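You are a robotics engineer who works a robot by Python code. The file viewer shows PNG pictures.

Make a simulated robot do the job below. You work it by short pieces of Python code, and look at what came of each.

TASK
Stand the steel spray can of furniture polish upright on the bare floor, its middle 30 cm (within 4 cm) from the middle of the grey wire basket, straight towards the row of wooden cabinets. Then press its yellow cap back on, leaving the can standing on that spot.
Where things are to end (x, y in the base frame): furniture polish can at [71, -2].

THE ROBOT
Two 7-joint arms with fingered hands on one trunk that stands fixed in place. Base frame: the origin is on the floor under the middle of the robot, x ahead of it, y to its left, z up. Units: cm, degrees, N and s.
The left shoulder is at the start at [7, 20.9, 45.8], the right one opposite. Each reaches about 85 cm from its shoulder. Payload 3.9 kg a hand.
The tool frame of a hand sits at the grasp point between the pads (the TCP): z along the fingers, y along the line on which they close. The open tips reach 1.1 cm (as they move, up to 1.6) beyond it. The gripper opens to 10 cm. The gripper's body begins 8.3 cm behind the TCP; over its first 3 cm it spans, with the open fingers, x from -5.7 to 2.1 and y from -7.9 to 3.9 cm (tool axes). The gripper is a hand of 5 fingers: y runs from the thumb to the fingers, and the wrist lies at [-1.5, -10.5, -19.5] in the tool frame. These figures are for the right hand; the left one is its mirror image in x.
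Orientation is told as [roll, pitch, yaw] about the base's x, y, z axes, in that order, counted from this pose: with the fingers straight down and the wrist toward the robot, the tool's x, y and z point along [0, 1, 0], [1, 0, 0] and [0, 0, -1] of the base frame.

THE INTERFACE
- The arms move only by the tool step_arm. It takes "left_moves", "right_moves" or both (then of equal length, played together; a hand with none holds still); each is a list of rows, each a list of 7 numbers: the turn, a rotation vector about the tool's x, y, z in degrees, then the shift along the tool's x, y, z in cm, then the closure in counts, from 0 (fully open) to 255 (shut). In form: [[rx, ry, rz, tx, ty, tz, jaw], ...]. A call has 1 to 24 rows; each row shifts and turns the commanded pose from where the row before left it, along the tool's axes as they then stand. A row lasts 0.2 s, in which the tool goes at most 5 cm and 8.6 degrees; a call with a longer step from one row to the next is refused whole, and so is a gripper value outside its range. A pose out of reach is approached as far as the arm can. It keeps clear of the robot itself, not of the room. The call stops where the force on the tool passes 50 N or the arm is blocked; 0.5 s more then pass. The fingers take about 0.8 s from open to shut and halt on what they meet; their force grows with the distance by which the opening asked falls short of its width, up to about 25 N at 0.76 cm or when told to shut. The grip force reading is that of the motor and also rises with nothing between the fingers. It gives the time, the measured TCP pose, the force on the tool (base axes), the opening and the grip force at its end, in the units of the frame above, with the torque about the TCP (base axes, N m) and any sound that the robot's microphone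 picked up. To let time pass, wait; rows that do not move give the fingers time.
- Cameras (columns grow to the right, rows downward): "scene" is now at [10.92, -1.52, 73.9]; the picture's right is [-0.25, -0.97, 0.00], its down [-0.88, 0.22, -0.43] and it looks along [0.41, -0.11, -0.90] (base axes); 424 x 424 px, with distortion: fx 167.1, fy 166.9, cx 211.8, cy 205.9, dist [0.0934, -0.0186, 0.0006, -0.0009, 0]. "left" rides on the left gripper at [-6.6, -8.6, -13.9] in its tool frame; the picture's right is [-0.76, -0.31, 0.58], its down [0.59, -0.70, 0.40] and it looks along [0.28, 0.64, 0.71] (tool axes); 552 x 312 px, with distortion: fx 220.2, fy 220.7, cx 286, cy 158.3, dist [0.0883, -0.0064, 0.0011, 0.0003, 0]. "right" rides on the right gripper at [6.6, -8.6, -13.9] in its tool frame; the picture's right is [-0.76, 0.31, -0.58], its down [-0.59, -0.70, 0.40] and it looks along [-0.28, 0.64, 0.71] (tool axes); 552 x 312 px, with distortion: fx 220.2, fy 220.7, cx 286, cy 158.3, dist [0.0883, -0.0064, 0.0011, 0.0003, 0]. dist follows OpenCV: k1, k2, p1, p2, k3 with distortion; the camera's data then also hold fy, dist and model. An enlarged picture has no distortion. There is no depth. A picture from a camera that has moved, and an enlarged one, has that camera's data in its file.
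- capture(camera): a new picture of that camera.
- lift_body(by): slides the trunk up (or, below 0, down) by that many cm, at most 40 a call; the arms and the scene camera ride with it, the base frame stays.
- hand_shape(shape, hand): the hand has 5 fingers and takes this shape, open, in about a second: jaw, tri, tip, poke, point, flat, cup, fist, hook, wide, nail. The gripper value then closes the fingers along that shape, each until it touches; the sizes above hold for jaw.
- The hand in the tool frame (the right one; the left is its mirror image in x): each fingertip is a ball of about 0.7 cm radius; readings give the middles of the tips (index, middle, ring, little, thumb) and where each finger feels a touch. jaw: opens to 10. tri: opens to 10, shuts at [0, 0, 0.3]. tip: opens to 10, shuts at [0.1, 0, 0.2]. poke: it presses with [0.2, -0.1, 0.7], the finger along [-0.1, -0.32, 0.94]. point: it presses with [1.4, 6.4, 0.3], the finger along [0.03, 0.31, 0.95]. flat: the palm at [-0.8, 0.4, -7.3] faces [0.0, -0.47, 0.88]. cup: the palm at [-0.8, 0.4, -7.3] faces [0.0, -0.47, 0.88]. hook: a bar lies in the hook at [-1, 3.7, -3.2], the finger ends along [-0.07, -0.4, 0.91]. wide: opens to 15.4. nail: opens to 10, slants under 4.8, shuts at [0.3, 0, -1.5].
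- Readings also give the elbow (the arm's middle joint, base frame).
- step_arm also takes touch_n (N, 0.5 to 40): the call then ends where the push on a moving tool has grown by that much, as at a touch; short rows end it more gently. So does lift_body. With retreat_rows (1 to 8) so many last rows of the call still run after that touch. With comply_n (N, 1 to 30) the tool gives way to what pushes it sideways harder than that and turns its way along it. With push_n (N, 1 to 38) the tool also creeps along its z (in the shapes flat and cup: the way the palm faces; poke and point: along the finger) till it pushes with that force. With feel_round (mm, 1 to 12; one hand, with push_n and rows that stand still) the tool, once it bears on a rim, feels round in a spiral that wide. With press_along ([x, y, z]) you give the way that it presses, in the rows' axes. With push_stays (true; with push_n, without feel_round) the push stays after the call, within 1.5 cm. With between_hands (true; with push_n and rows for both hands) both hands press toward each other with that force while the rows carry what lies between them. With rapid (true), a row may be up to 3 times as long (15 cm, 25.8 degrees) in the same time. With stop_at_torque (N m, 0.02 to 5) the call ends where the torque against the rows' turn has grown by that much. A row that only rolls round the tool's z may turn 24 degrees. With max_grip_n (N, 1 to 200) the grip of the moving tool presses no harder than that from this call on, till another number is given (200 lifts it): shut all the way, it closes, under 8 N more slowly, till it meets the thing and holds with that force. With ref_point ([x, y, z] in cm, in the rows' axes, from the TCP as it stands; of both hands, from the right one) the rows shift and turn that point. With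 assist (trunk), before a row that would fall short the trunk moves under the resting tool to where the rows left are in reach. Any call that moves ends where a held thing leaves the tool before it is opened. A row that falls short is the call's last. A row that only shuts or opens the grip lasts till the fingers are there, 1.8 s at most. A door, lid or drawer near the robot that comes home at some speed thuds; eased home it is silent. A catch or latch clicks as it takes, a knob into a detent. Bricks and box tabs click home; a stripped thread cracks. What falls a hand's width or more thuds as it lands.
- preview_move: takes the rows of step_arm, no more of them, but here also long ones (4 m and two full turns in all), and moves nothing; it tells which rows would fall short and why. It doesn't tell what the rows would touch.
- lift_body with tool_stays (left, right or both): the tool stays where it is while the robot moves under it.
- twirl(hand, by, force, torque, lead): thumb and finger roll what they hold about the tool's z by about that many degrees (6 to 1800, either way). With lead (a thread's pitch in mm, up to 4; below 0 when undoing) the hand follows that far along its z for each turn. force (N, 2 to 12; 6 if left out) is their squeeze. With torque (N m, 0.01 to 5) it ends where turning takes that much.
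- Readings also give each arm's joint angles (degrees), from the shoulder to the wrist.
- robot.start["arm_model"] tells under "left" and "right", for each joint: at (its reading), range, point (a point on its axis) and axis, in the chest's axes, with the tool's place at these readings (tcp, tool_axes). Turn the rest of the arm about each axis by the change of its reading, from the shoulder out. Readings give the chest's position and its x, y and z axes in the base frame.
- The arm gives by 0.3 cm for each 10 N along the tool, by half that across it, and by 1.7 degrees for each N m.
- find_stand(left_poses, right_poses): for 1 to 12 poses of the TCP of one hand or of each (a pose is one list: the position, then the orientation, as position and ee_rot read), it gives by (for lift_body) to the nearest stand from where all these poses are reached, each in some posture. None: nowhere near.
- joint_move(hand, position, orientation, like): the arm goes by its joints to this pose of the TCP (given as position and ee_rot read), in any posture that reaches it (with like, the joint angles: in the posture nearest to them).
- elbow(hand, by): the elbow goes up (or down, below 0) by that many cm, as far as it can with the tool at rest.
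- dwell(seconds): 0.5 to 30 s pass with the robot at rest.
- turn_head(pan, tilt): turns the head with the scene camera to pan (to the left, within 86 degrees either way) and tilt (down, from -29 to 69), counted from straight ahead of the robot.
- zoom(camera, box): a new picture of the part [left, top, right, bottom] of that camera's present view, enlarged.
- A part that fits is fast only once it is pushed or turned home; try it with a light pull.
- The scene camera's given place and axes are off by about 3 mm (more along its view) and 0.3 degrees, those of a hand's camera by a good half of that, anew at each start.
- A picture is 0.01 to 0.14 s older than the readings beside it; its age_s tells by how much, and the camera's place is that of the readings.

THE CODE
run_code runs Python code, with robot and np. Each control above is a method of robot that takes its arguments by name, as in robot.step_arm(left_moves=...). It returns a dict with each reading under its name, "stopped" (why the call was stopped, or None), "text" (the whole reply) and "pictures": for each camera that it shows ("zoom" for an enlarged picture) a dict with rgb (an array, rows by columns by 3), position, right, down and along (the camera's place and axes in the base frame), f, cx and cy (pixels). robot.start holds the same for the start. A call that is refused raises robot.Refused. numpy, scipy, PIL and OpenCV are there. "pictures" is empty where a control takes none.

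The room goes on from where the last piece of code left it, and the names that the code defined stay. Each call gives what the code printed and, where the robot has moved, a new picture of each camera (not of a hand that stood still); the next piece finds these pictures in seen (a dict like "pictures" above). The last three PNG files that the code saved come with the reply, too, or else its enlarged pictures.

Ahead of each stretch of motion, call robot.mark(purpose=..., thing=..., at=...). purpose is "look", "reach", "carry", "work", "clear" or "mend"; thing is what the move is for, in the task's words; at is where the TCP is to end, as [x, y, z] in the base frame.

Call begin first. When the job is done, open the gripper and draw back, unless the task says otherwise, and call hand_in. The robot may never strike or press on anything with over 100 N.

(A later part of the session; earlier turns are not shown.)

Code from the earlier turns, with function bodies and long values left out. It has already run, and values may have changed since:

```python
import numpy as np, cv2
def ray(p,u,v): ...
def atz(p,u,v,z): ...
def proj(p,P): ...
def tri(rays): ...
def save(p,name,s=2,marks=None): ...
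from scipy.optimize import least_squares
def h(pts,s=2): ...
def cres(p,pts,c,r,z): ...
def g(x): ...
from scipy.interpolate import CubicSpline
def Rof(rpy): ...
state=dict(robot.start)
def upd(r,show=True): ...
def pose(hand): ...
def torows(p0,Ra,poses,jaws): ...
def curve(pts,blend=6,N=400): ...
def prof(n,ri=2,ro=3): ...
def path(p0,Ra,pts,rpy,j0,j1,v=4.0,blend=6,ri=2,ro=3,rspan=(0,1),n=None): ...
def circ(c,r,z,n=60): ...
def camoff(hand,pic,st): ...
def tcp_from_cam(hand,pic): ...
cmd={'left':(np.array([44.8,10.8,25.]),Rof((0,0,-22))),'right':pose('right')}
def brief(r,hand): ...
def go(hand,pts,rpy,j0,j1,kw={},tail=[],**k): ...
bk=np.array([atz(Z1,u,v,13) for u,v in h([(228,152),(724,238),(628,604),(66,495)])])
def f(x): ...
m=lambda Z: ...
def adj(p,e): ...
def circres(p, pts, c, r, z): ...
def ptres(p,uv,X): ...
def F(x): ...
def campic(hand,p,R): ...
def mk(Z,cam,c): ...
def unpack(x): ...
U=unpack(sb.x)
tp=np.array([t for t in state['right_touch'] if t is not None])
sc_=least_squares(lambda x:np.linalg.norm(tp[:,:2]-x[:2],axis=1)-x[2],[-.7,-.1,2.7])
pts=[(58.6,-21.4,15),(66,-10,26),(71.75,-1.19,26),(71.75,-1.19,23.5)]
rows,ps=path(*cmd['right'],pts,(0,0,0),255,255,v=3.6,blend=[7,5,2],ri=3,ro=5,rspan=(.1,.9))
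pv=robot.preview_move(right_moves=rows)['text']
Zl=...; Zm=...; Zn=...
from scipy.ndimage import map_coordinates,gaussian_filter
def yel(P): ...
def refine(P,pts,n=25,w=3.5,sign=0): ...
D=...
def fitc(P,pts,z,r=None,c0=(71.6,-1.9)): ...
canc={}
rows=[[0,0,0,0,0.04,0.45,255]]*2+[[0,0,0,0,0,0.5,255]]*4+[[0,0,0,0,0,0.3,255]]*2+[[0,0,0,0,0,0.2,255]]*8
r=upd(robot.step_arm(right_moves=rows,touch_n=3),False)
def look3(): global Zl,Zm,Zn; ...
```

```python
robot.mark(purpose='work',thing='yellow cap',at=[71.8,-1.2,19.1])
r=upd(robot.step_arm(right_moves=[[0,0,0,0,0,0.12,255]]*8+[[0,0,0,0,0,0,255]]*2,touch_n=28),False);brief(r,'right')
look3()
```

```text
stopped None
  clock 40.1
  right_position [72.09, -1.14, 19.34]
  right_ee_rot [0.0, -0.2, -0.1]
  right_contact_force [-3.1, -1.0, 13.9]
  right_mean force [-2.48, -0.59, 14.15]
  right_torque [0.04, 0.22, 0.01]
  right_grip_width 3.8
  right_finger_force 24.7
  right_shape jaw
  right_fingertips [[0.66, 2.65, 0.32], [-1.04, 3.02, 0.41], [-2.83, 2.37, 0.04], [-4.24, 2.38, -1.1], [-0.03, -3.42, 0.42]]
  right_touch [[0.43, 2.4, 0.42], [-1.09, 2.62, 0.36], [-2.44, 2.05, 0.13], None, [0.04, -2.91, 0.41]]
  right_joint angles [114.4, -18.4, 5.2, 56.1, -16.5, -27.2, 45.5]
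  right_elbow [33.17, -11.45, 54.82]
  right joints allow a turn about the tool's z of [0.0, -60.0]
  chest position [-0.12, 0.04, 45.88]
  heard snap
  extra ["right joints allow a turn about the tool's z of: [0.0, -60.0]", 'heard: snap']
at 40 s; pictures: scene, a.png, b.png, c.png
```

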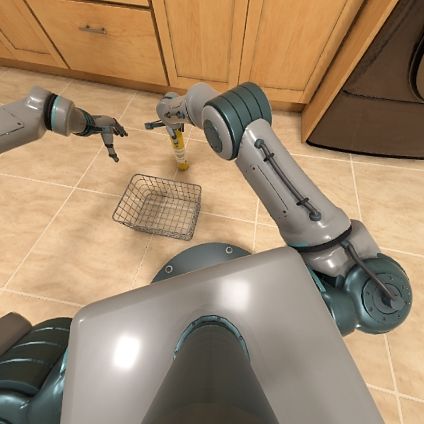

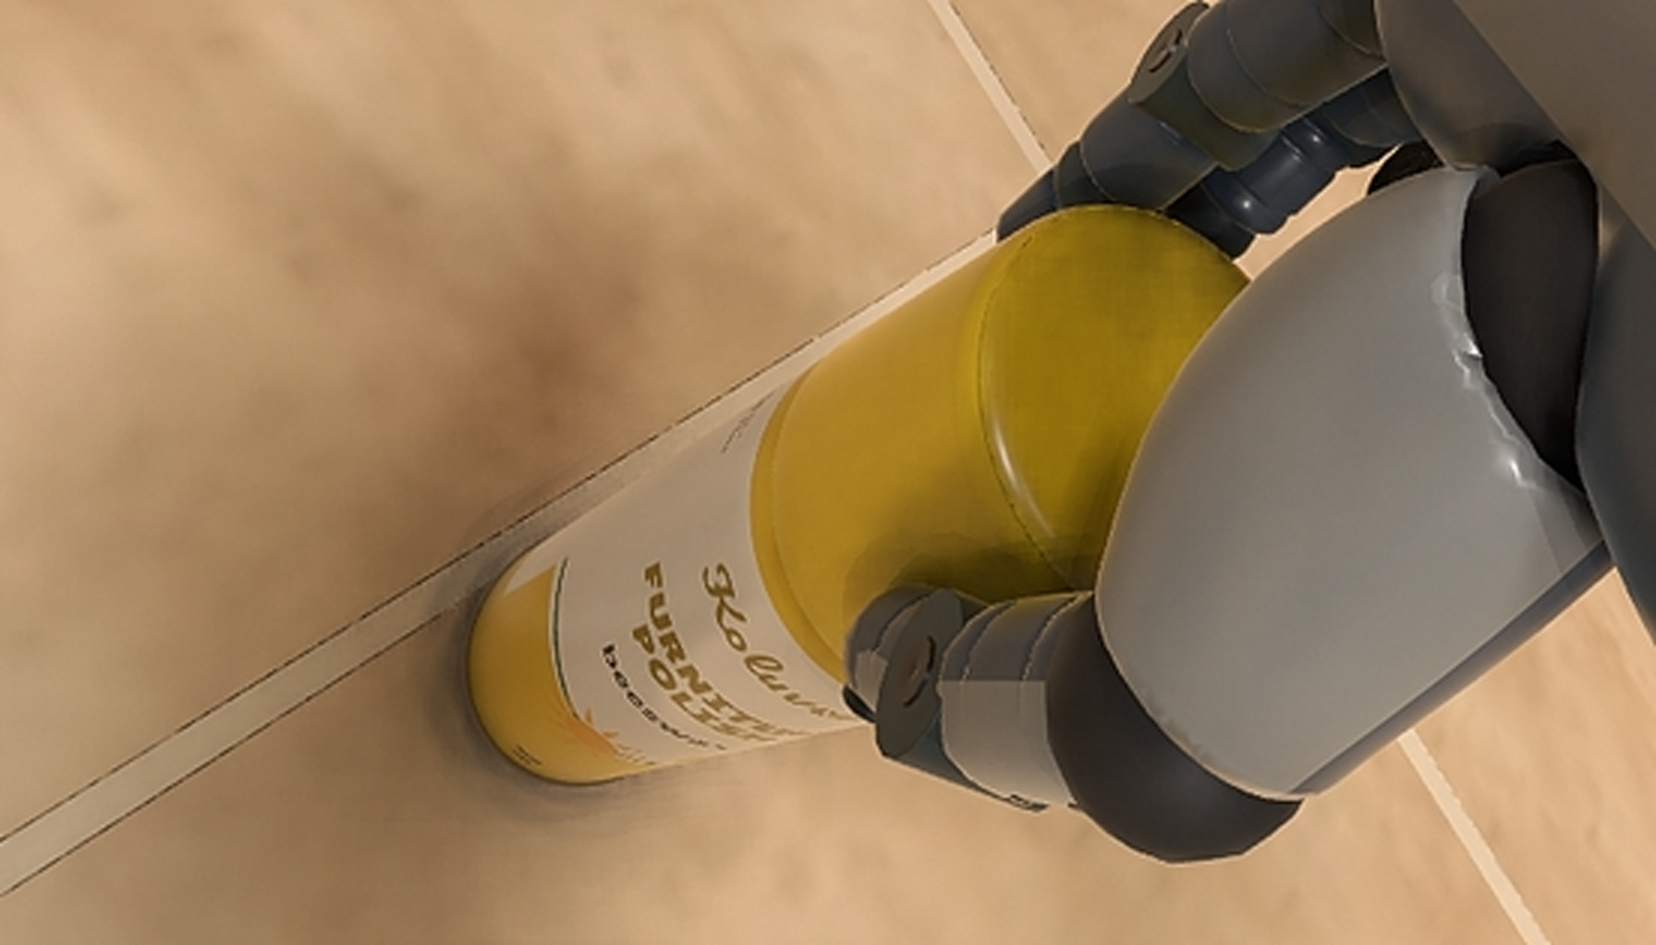

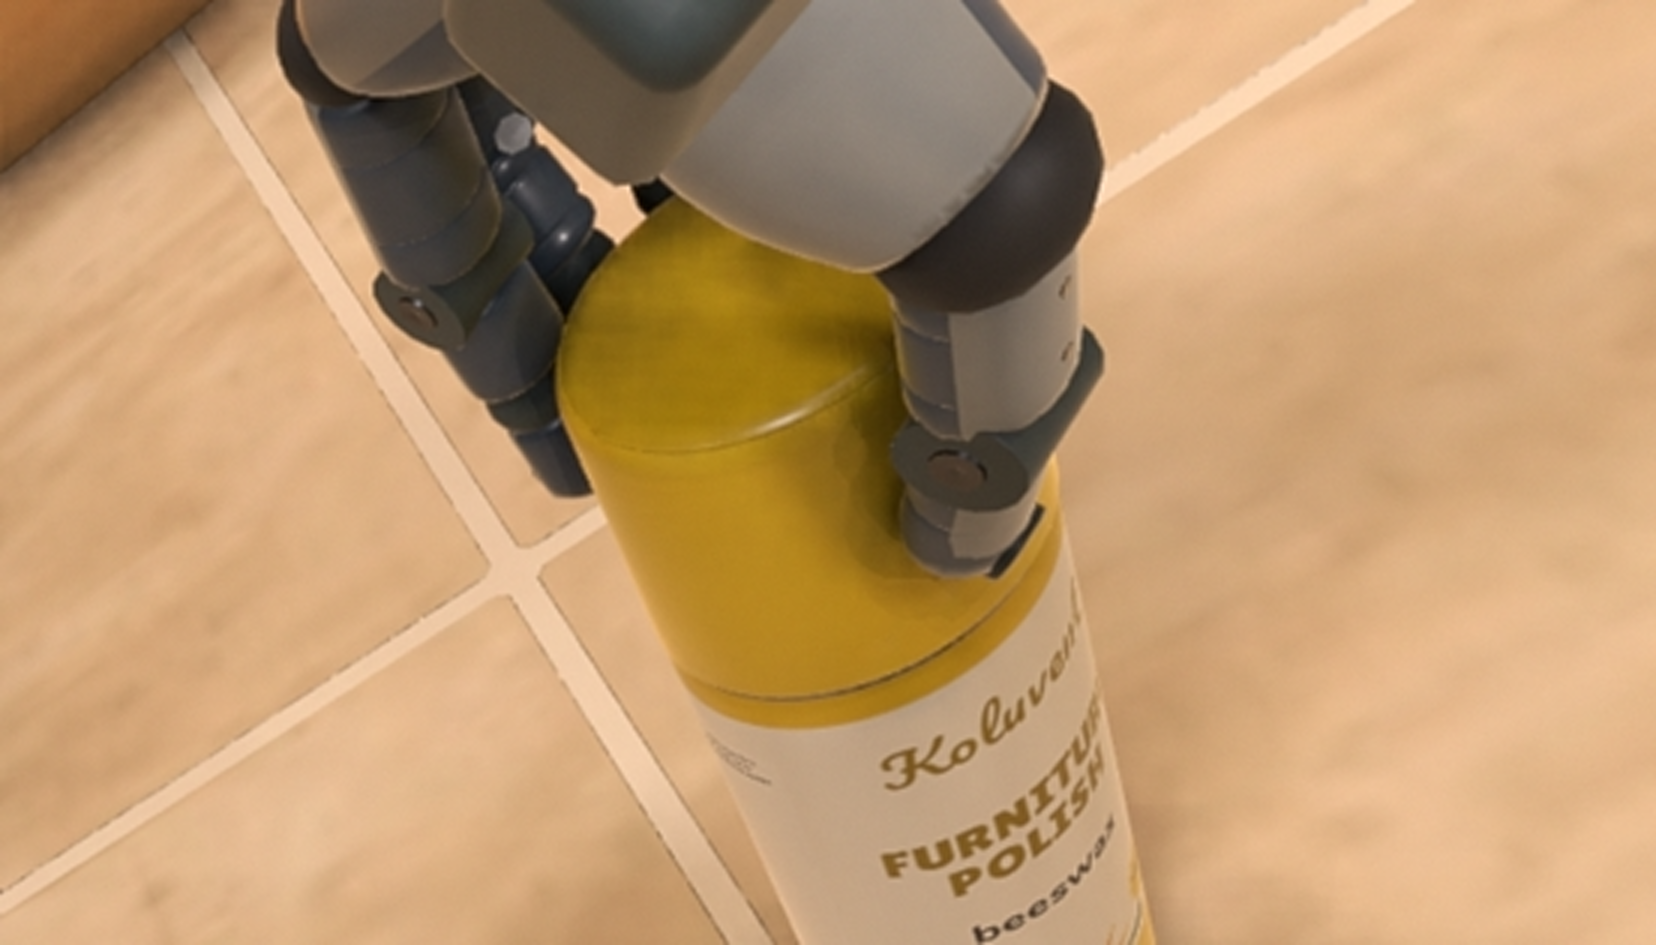

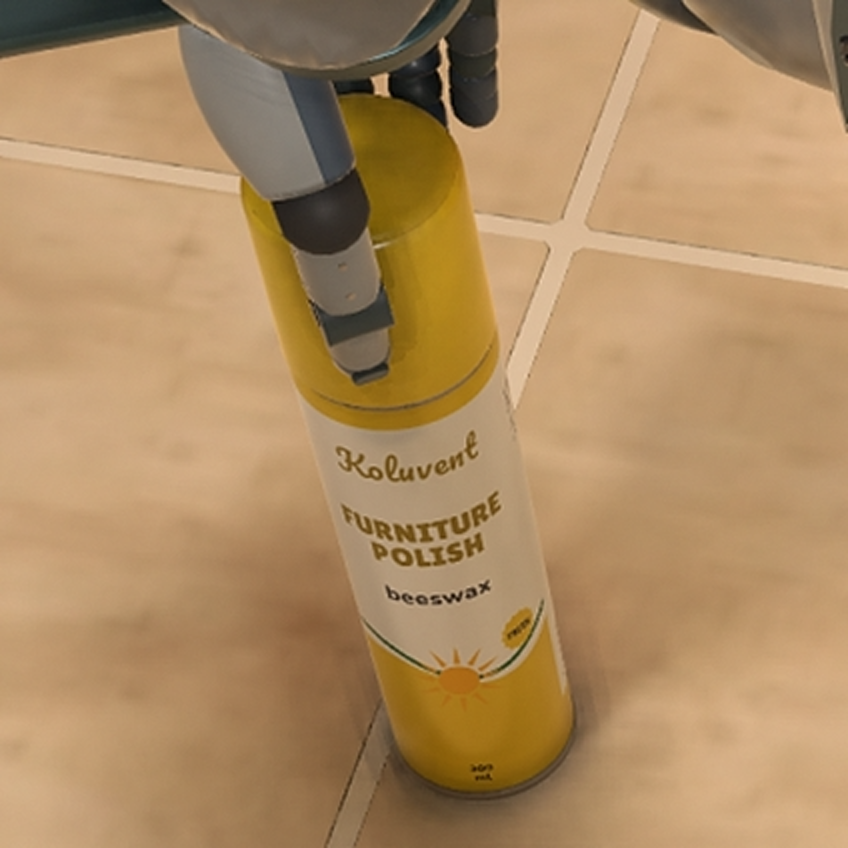

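```python
r=upd(robot.step_arm(right_moves=[[0,0,0,0,0,-0.4,255],[0,0,0,0,0,-0.4,255],[0,0,0,0,0,-0.27,255]]+[[0,0,0,0,0,0,255]]*3),False);brief(r,'right')
look3()
```

```text
stopped None
  clock 41.4
  right_position [71.98, -1.13, 19.49]
  right_ee_rot [0.0, 0.2, -0.1]
  right_contact_force [0.0, 1.4, 0.3]
  right_mean force [0.18, 0.0, 0.57]
  right_torque [0.02, 0.07, 0.0]
  right_grip_width 3.75
  right_finger_force 25.7
  right_shape jaw
  right_fingertips [[0.55, 2.76, 0.3], [-1.04, 3.02, 0.41], [-2.83, 2.37, 0.04], [-4.24, 2.38, -1.1], [-0.03, -3.42, 0.42]]
  right_touch [[0.47, 2.43, 0.4], [-1.05, 2.61, 0.33], [-2.47, 2.05, 0.17], None, [-0.01, -2.89, 0.36]]
  right_joint angles [115.1, -18.3, 5.4, 56.7, -16.2, -27.3, 45.3]
  right_elbow [32.86, -11.81, 54.99]
  right joints allow a turn about the tool's z of [0.0, -60.0]
  chest position [0.02, 0.04, 45.96]
  extra ["right joints allow a turn about the tool's z of: [0.0, -60.0]"]
at 41 s; pictures: scene, a.png, b.png, c.png
```

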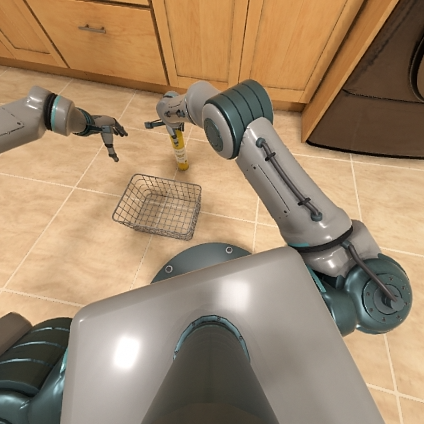

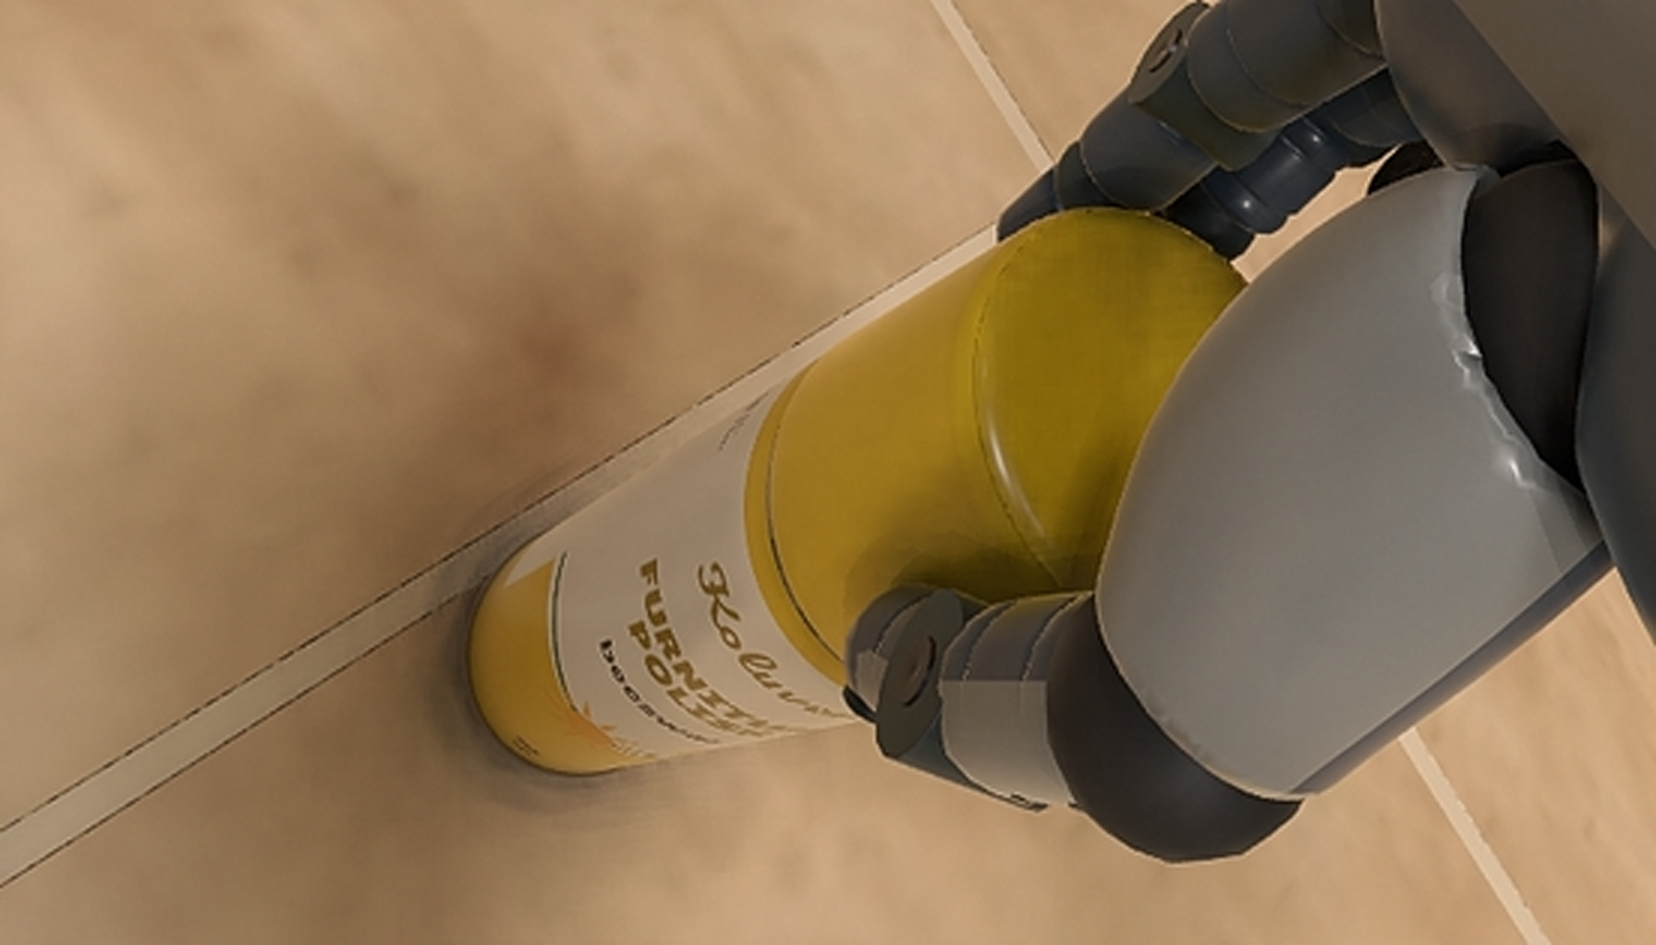

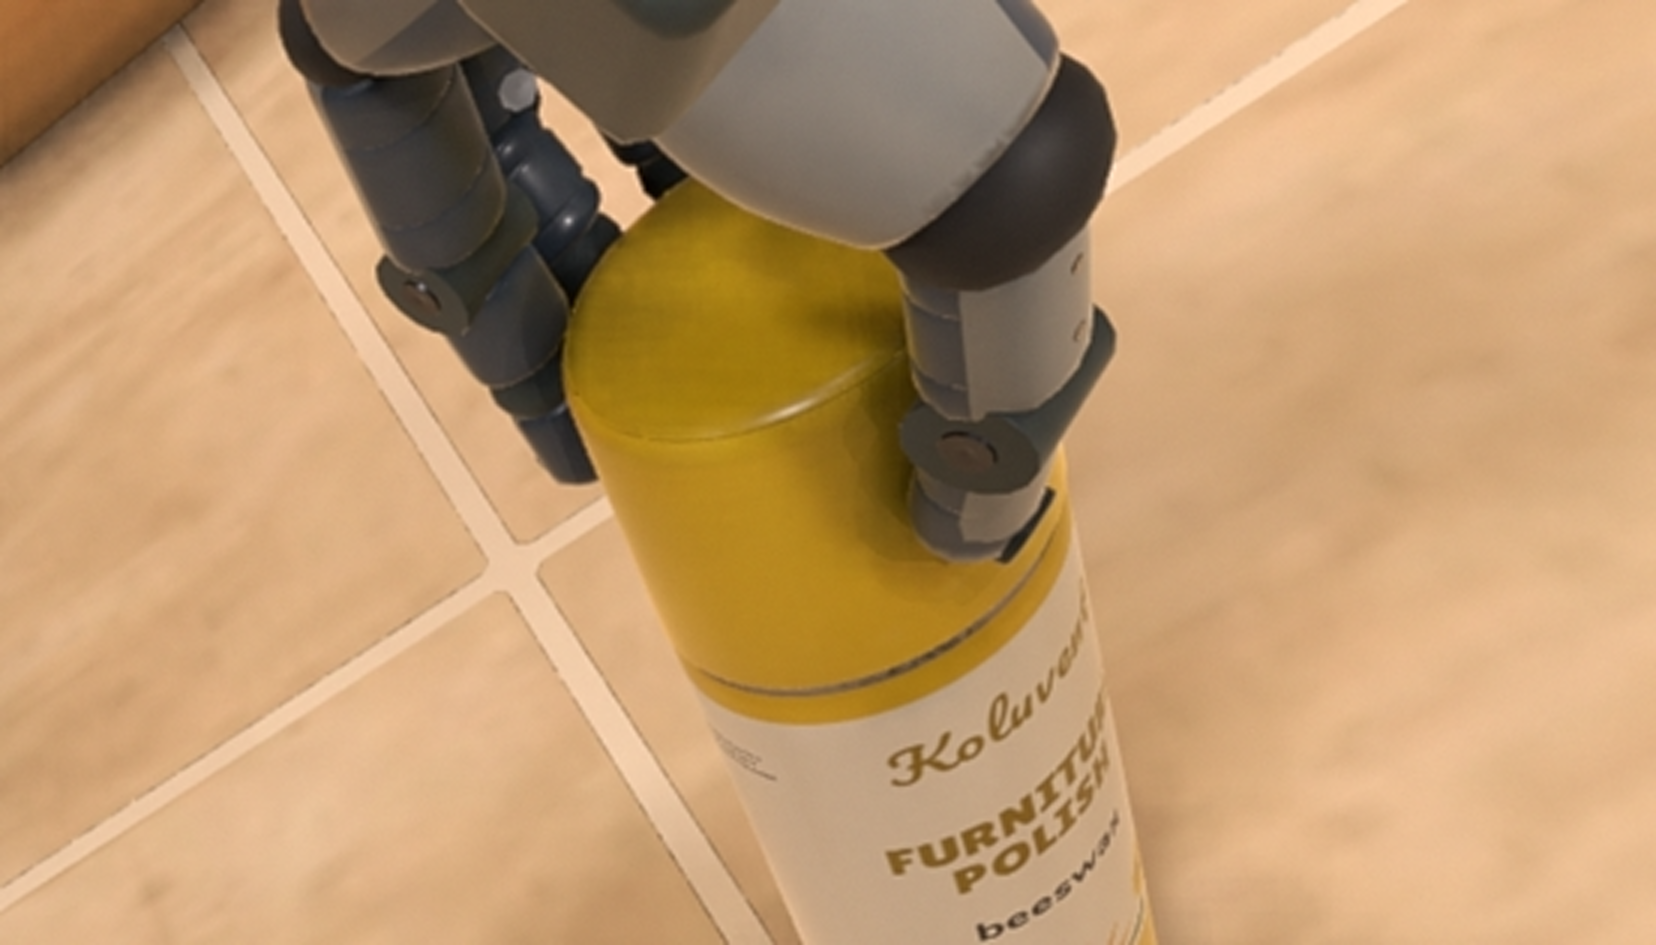

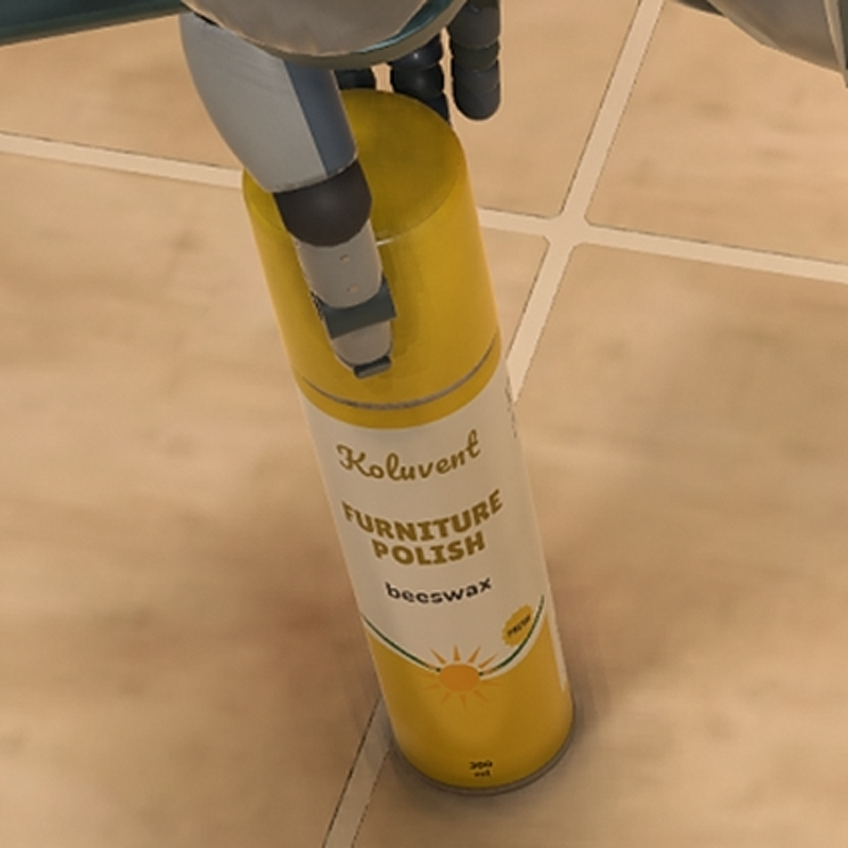

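```python
r=upd(robot.step_arm(right_moves=[[0,0,0,0,0,-0.16,255]]*2+[[0,0,0,0,0,0,255]]*3),False);brief(r,'right')
look3()
```

```text
stopped None
  clock 42.5
  right_position [71.94, -0.98, 19.71]
  right_ee_rot [0.0, 0.1, -0.1]
  right_contact_force [-0.1, 0.3, -3.6]
  right_mean force [-0.17, -0.2, -2.97]
  right_torque [0.06, 0.02, 0.0]
  right_grip_width 3.74
  right_finger_force 25.1
  right_shape jaw
  right_fingertips [[0.57, 2.66, 0.33], [-1.04, 3.02, 0.41], [-2.83, 2.37, 0.04], [-4.24, 2.38, -1.1], [-0.03, -3.42, 0.42]]
  right_touch [[0.35, 2.38, 0.44], [-1.01, 2.62, 0.4], [-2.39, 2.06, 0.07], None, [-0.06, -2.86, 0.33]]
  right_joint angles [115.6, -18.3, 5.5, 57.2, -16.2, -27.3, 45.3]
  right_elbow [32.99, -11.81, 55.13]
  right joints allow a turn about the tool's z of [0.0, -60.0]
  chest position [0.04, 0.04, 45.96]
  extra ["right joints allow a turn about the tool's z of: [0.0, -60.0]"]
at 43 s; pictures: scene, a.png, b.png, c.png
```

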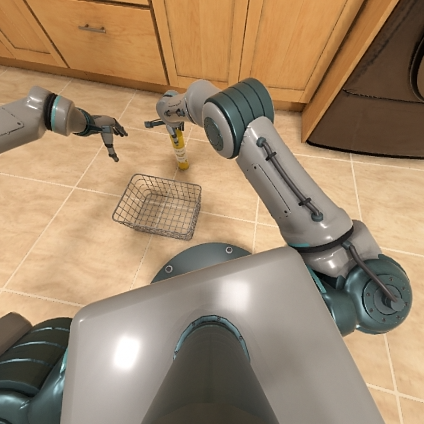

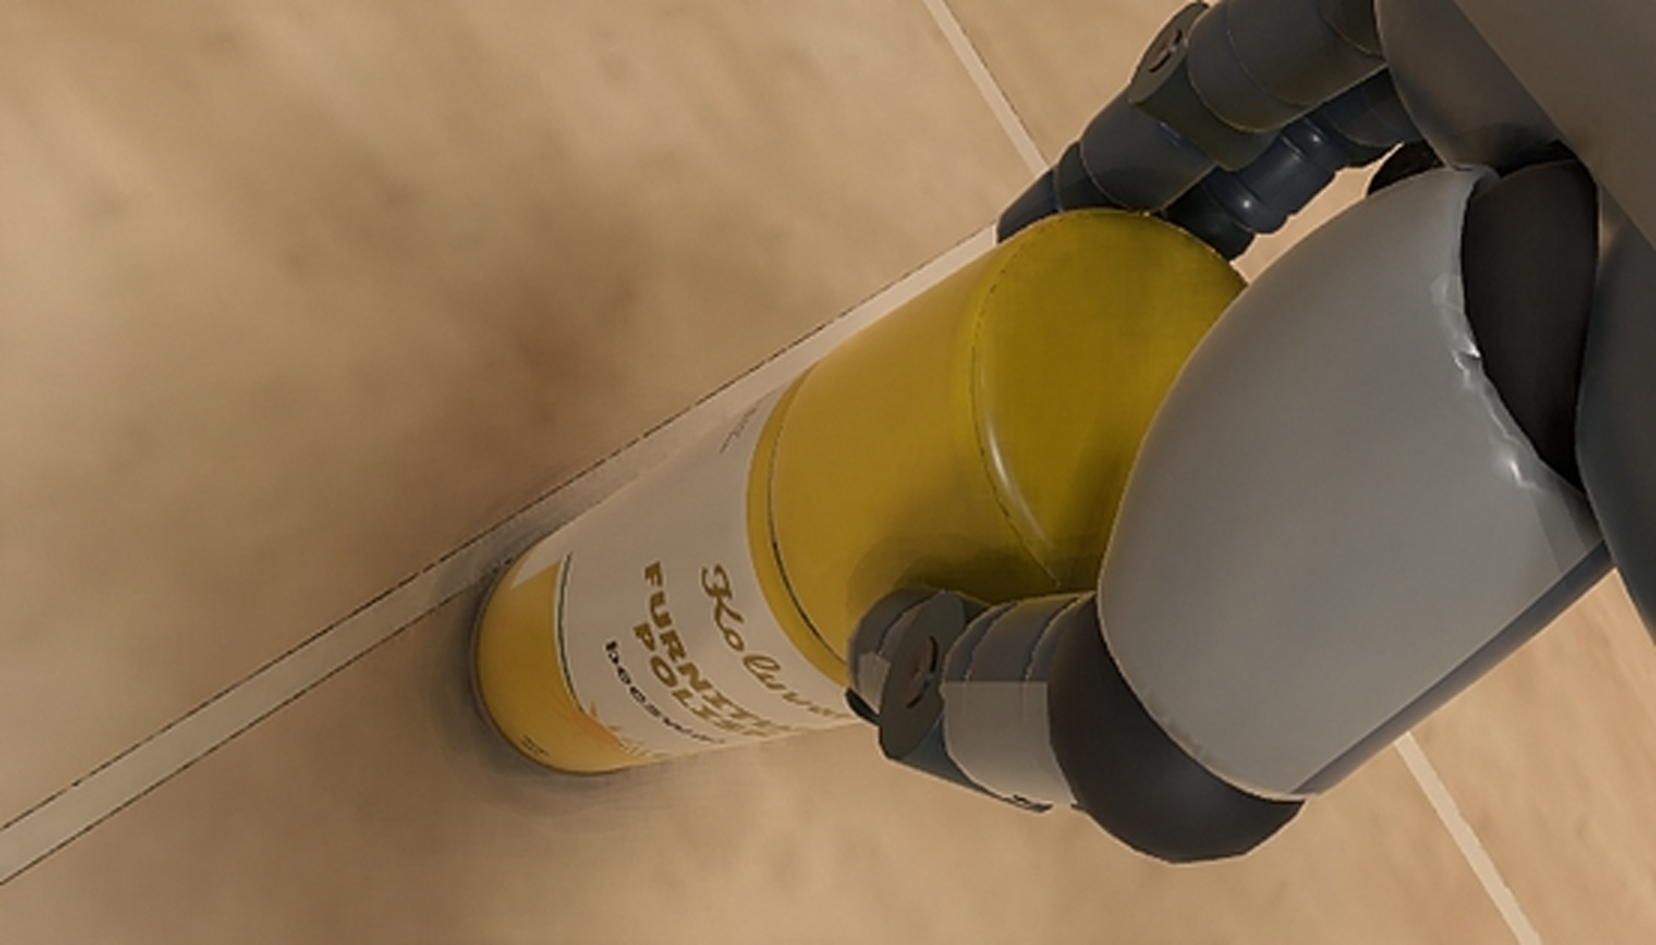

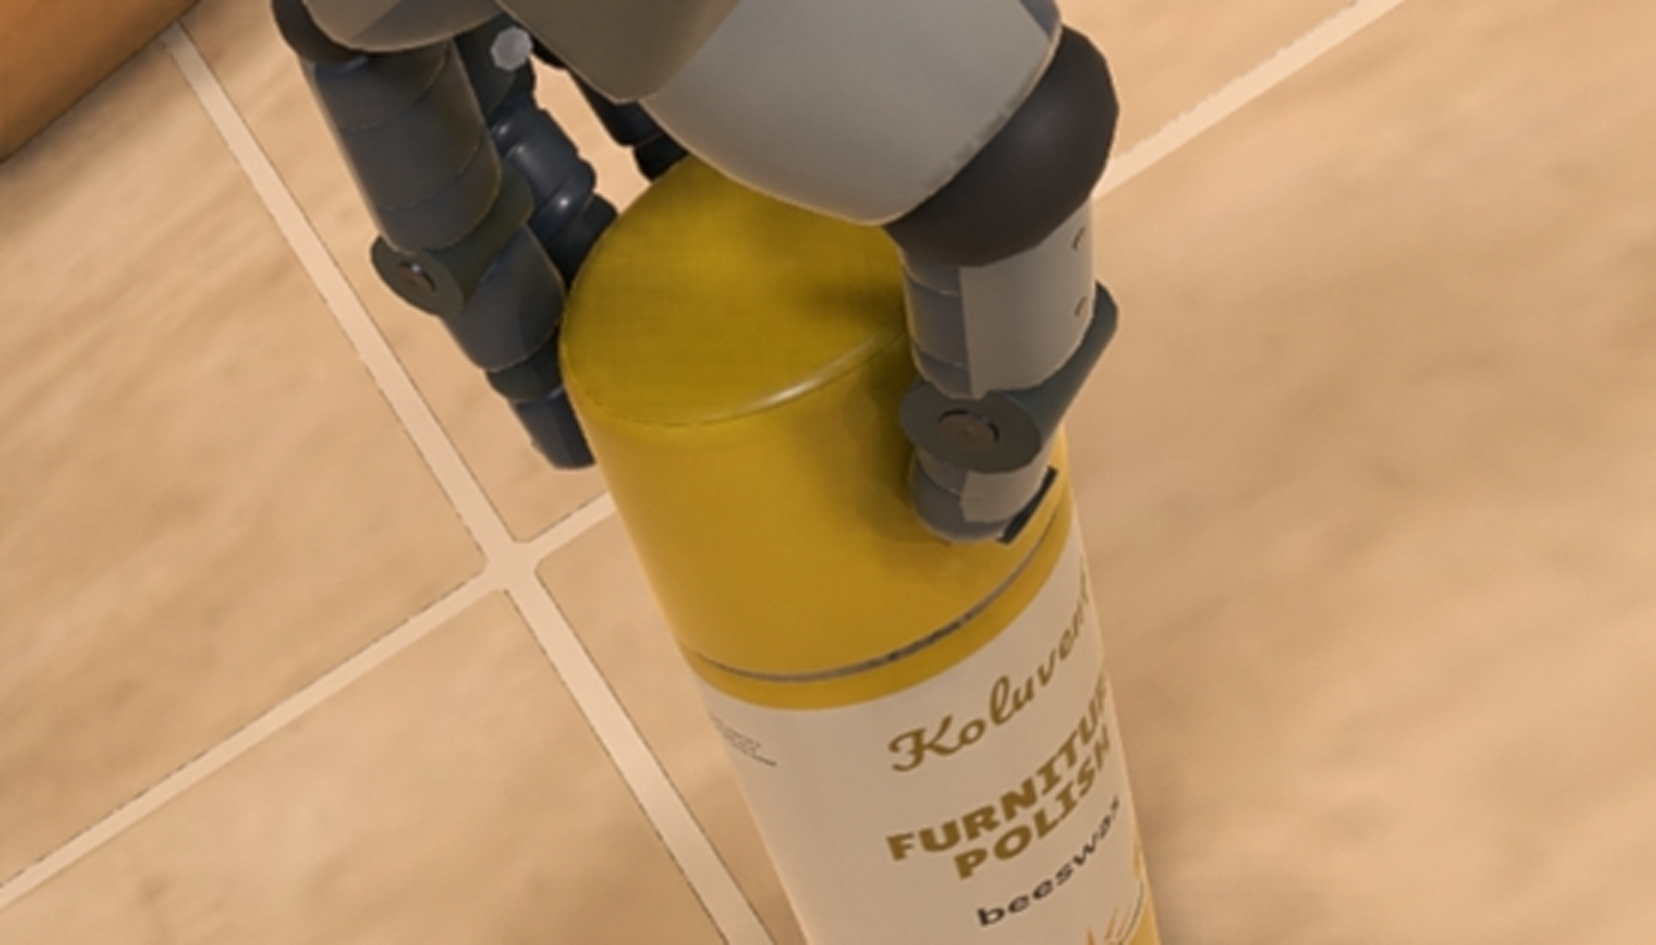

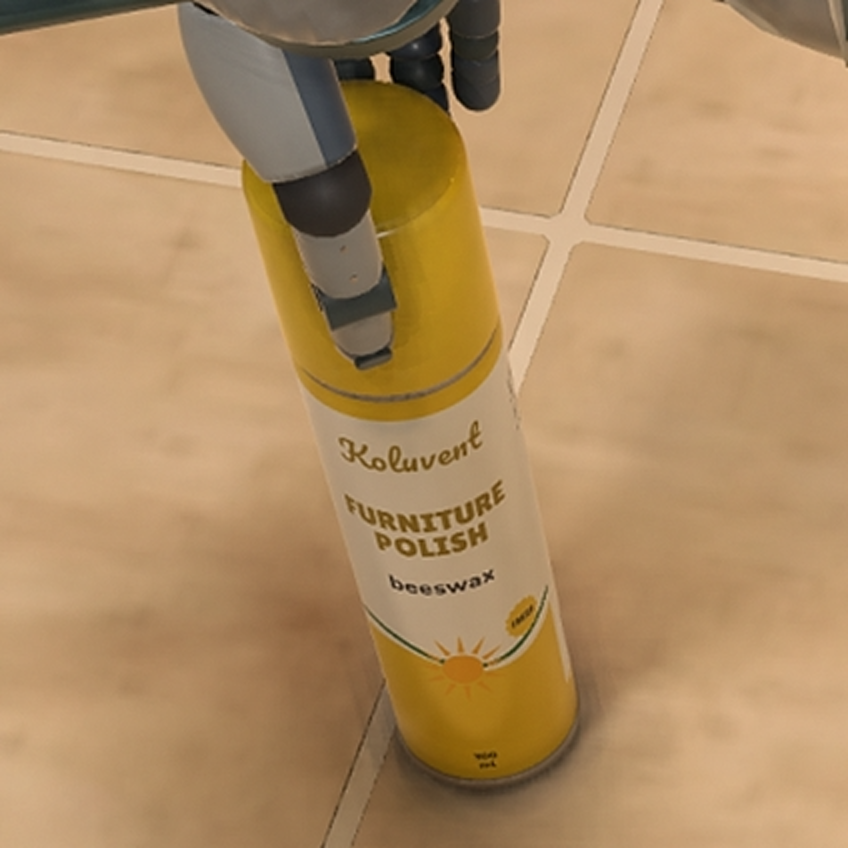

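```python
pre=[[0,0,0,0,0,0.2,255],[0,0,0,0,0,0.15,255],[0,0,0,0,0,0,255],[0,0,0,0,0,0,45]]
end=(62,-13,32)
rows,ps=path(np.array([71.83,-1.19,19.35]),Rof((0,0,0)),[(71.7,-1.25,29),end],(0,0,0),45,0,v=3.4,blend=4,ri=3,ro=3)
print(np.array([q for q,_ in ps]).round(1))
pv=robot.preview_move(right_moves=pre+rows)['text'];print(pv)
if pv.startswith('every'):
    robot.mark(purpose='clear',thing='yellow cap',at=list(end))
    r=upd(robot.step_arm(right_moves=pre+rows),False);brief(r,'right')
    Zm=robot.zoom(camera='left',box=[345,25,475,153])['pictures']['zoom']
    Zn=robot.zoom(camera='scene',box=[105,125,225,245])['pictures']['zoom']
    Zl=robot.zoom(camera='right',box=[70,80,230,240])['pictures']['zoom']
    save(Zl,'a.png',2,mk(Zl,'r',U['c'][2]));save(Zm,'b.png',2,mk(Zm,'l',U['c'][2]));save(Zn,'c.png',2,proj(Zn,bk))
```

```text
[[ 71.8  -1.2  20.1]
 [ 71.8  -1.2  21.6]
 [ 71.8  -1.2  23.9]
 [ 71.6  -1.4  26.8]
 [ 70.4  -2.8  29.1]
 [ 68.6  -5.   30. ]
 [ 66.7  -7.3  30.5]
 [ 64.8  -9.6  31.1]
 [ 63.4 -11.3  31.6]
 [ 62.5 -12.4  31.9]
 [ 62.  -13.   32. ]]
every row is in reach
right fingertips at the last pose, as now bent (base frame): [[64.8, -12.4, 31.7], [65.1, -14.1, 31.7], [64.5, -15.8, 32.0], [64.5, -17.2, 33.2], [58.7, -12.9, 31.7]]
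  stopped None
  clock 46.9
  right_position [62.13, -13.0, 32.2]
  right_ee_rot [0.1, 0.0, -0.1]
  right_contact_force [0.9, 0.3, -0.5]
  right_torque [0.01, 0.02, 0.02]
  right_grip_width 9.97
  right_finger_force 0.1
  right_shape jaw
  right_fingertips [[0.63, 5.57, -0.03], [-1.03, 5.72, 0.37], [-2.82, 5.66, -0.01], [-4.3, 5.3, -2.03], [-0.06, -5.86, 0.34]]
  right_joint angles [151.3, -2.2, 8.3, 98.8, -18.1, -19.7, 32.7]
  right_elbow [23.56, -19.28, 70.16]
  right joints allow a turn about the tool's z of [10.0, -120.0]
  chest position [0.02, 0.04, 45.96]
  extra ["right joints allow a turn about the tool's z of: [10.0, -120.0]"]
at 47 s; pictures: scene, right, a.png, b.png, c.png
```

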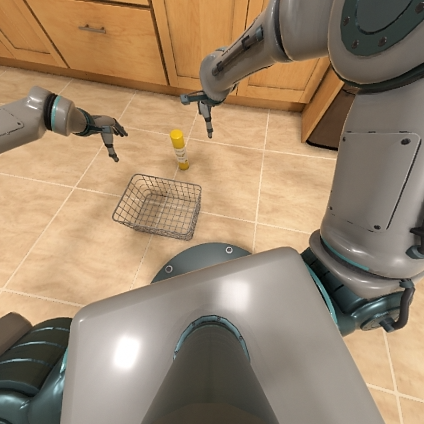

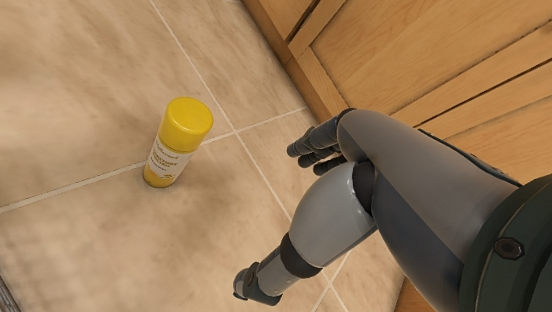

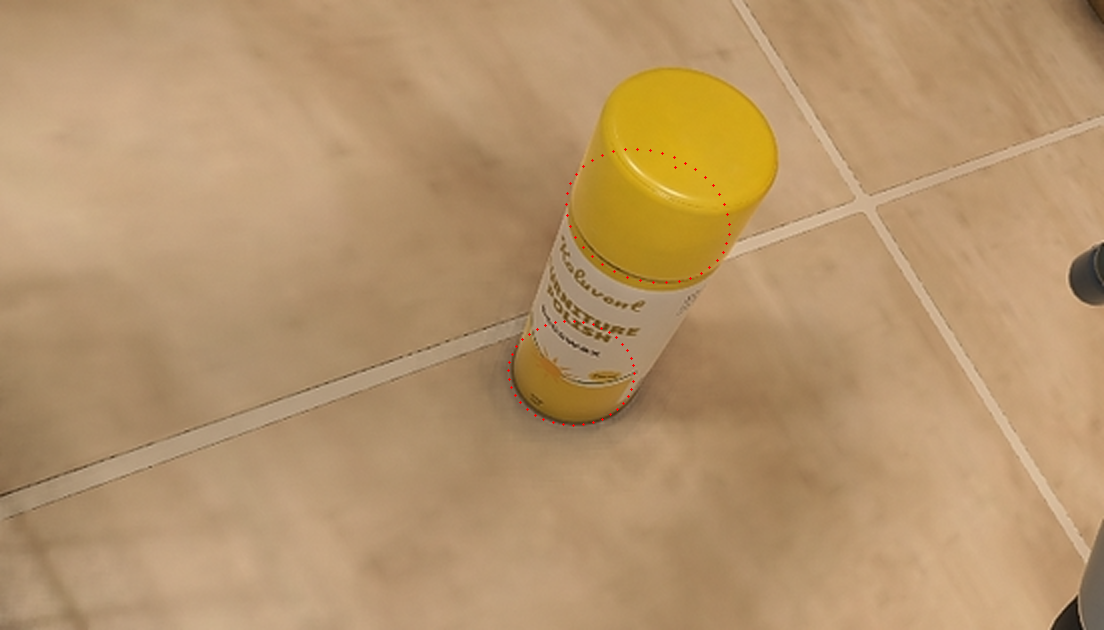

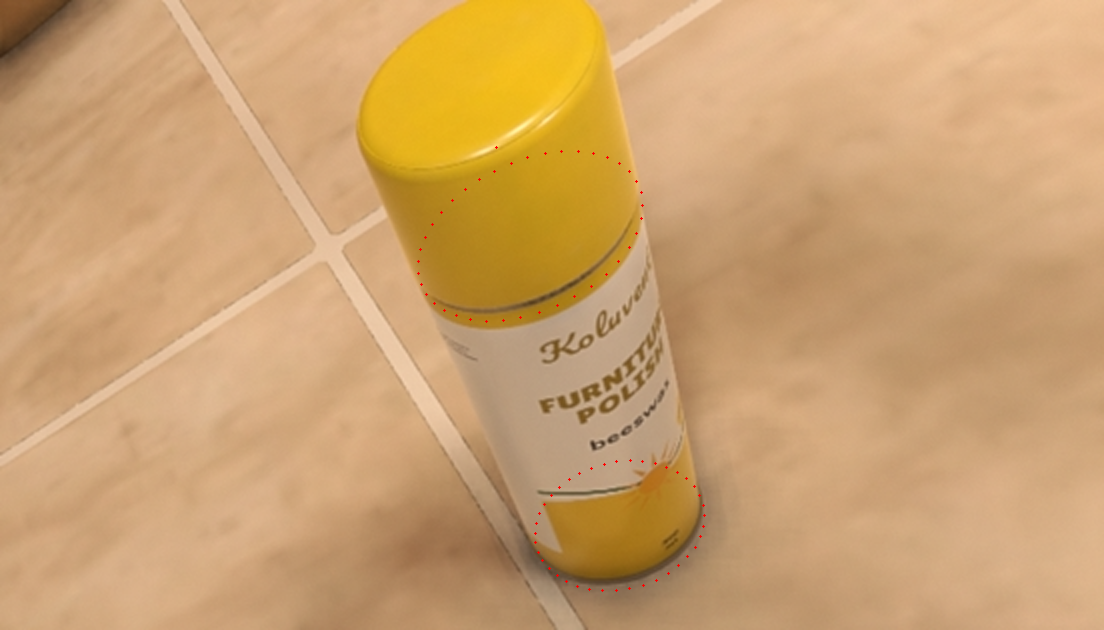

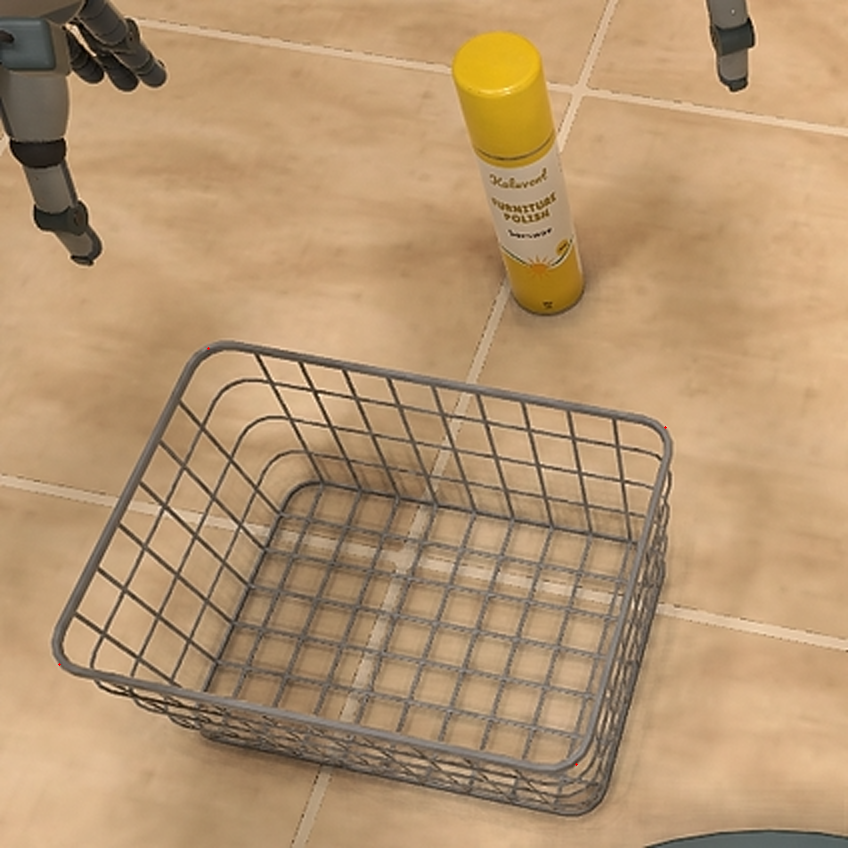

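Request:
hand_in()

```text
Handed in.
```

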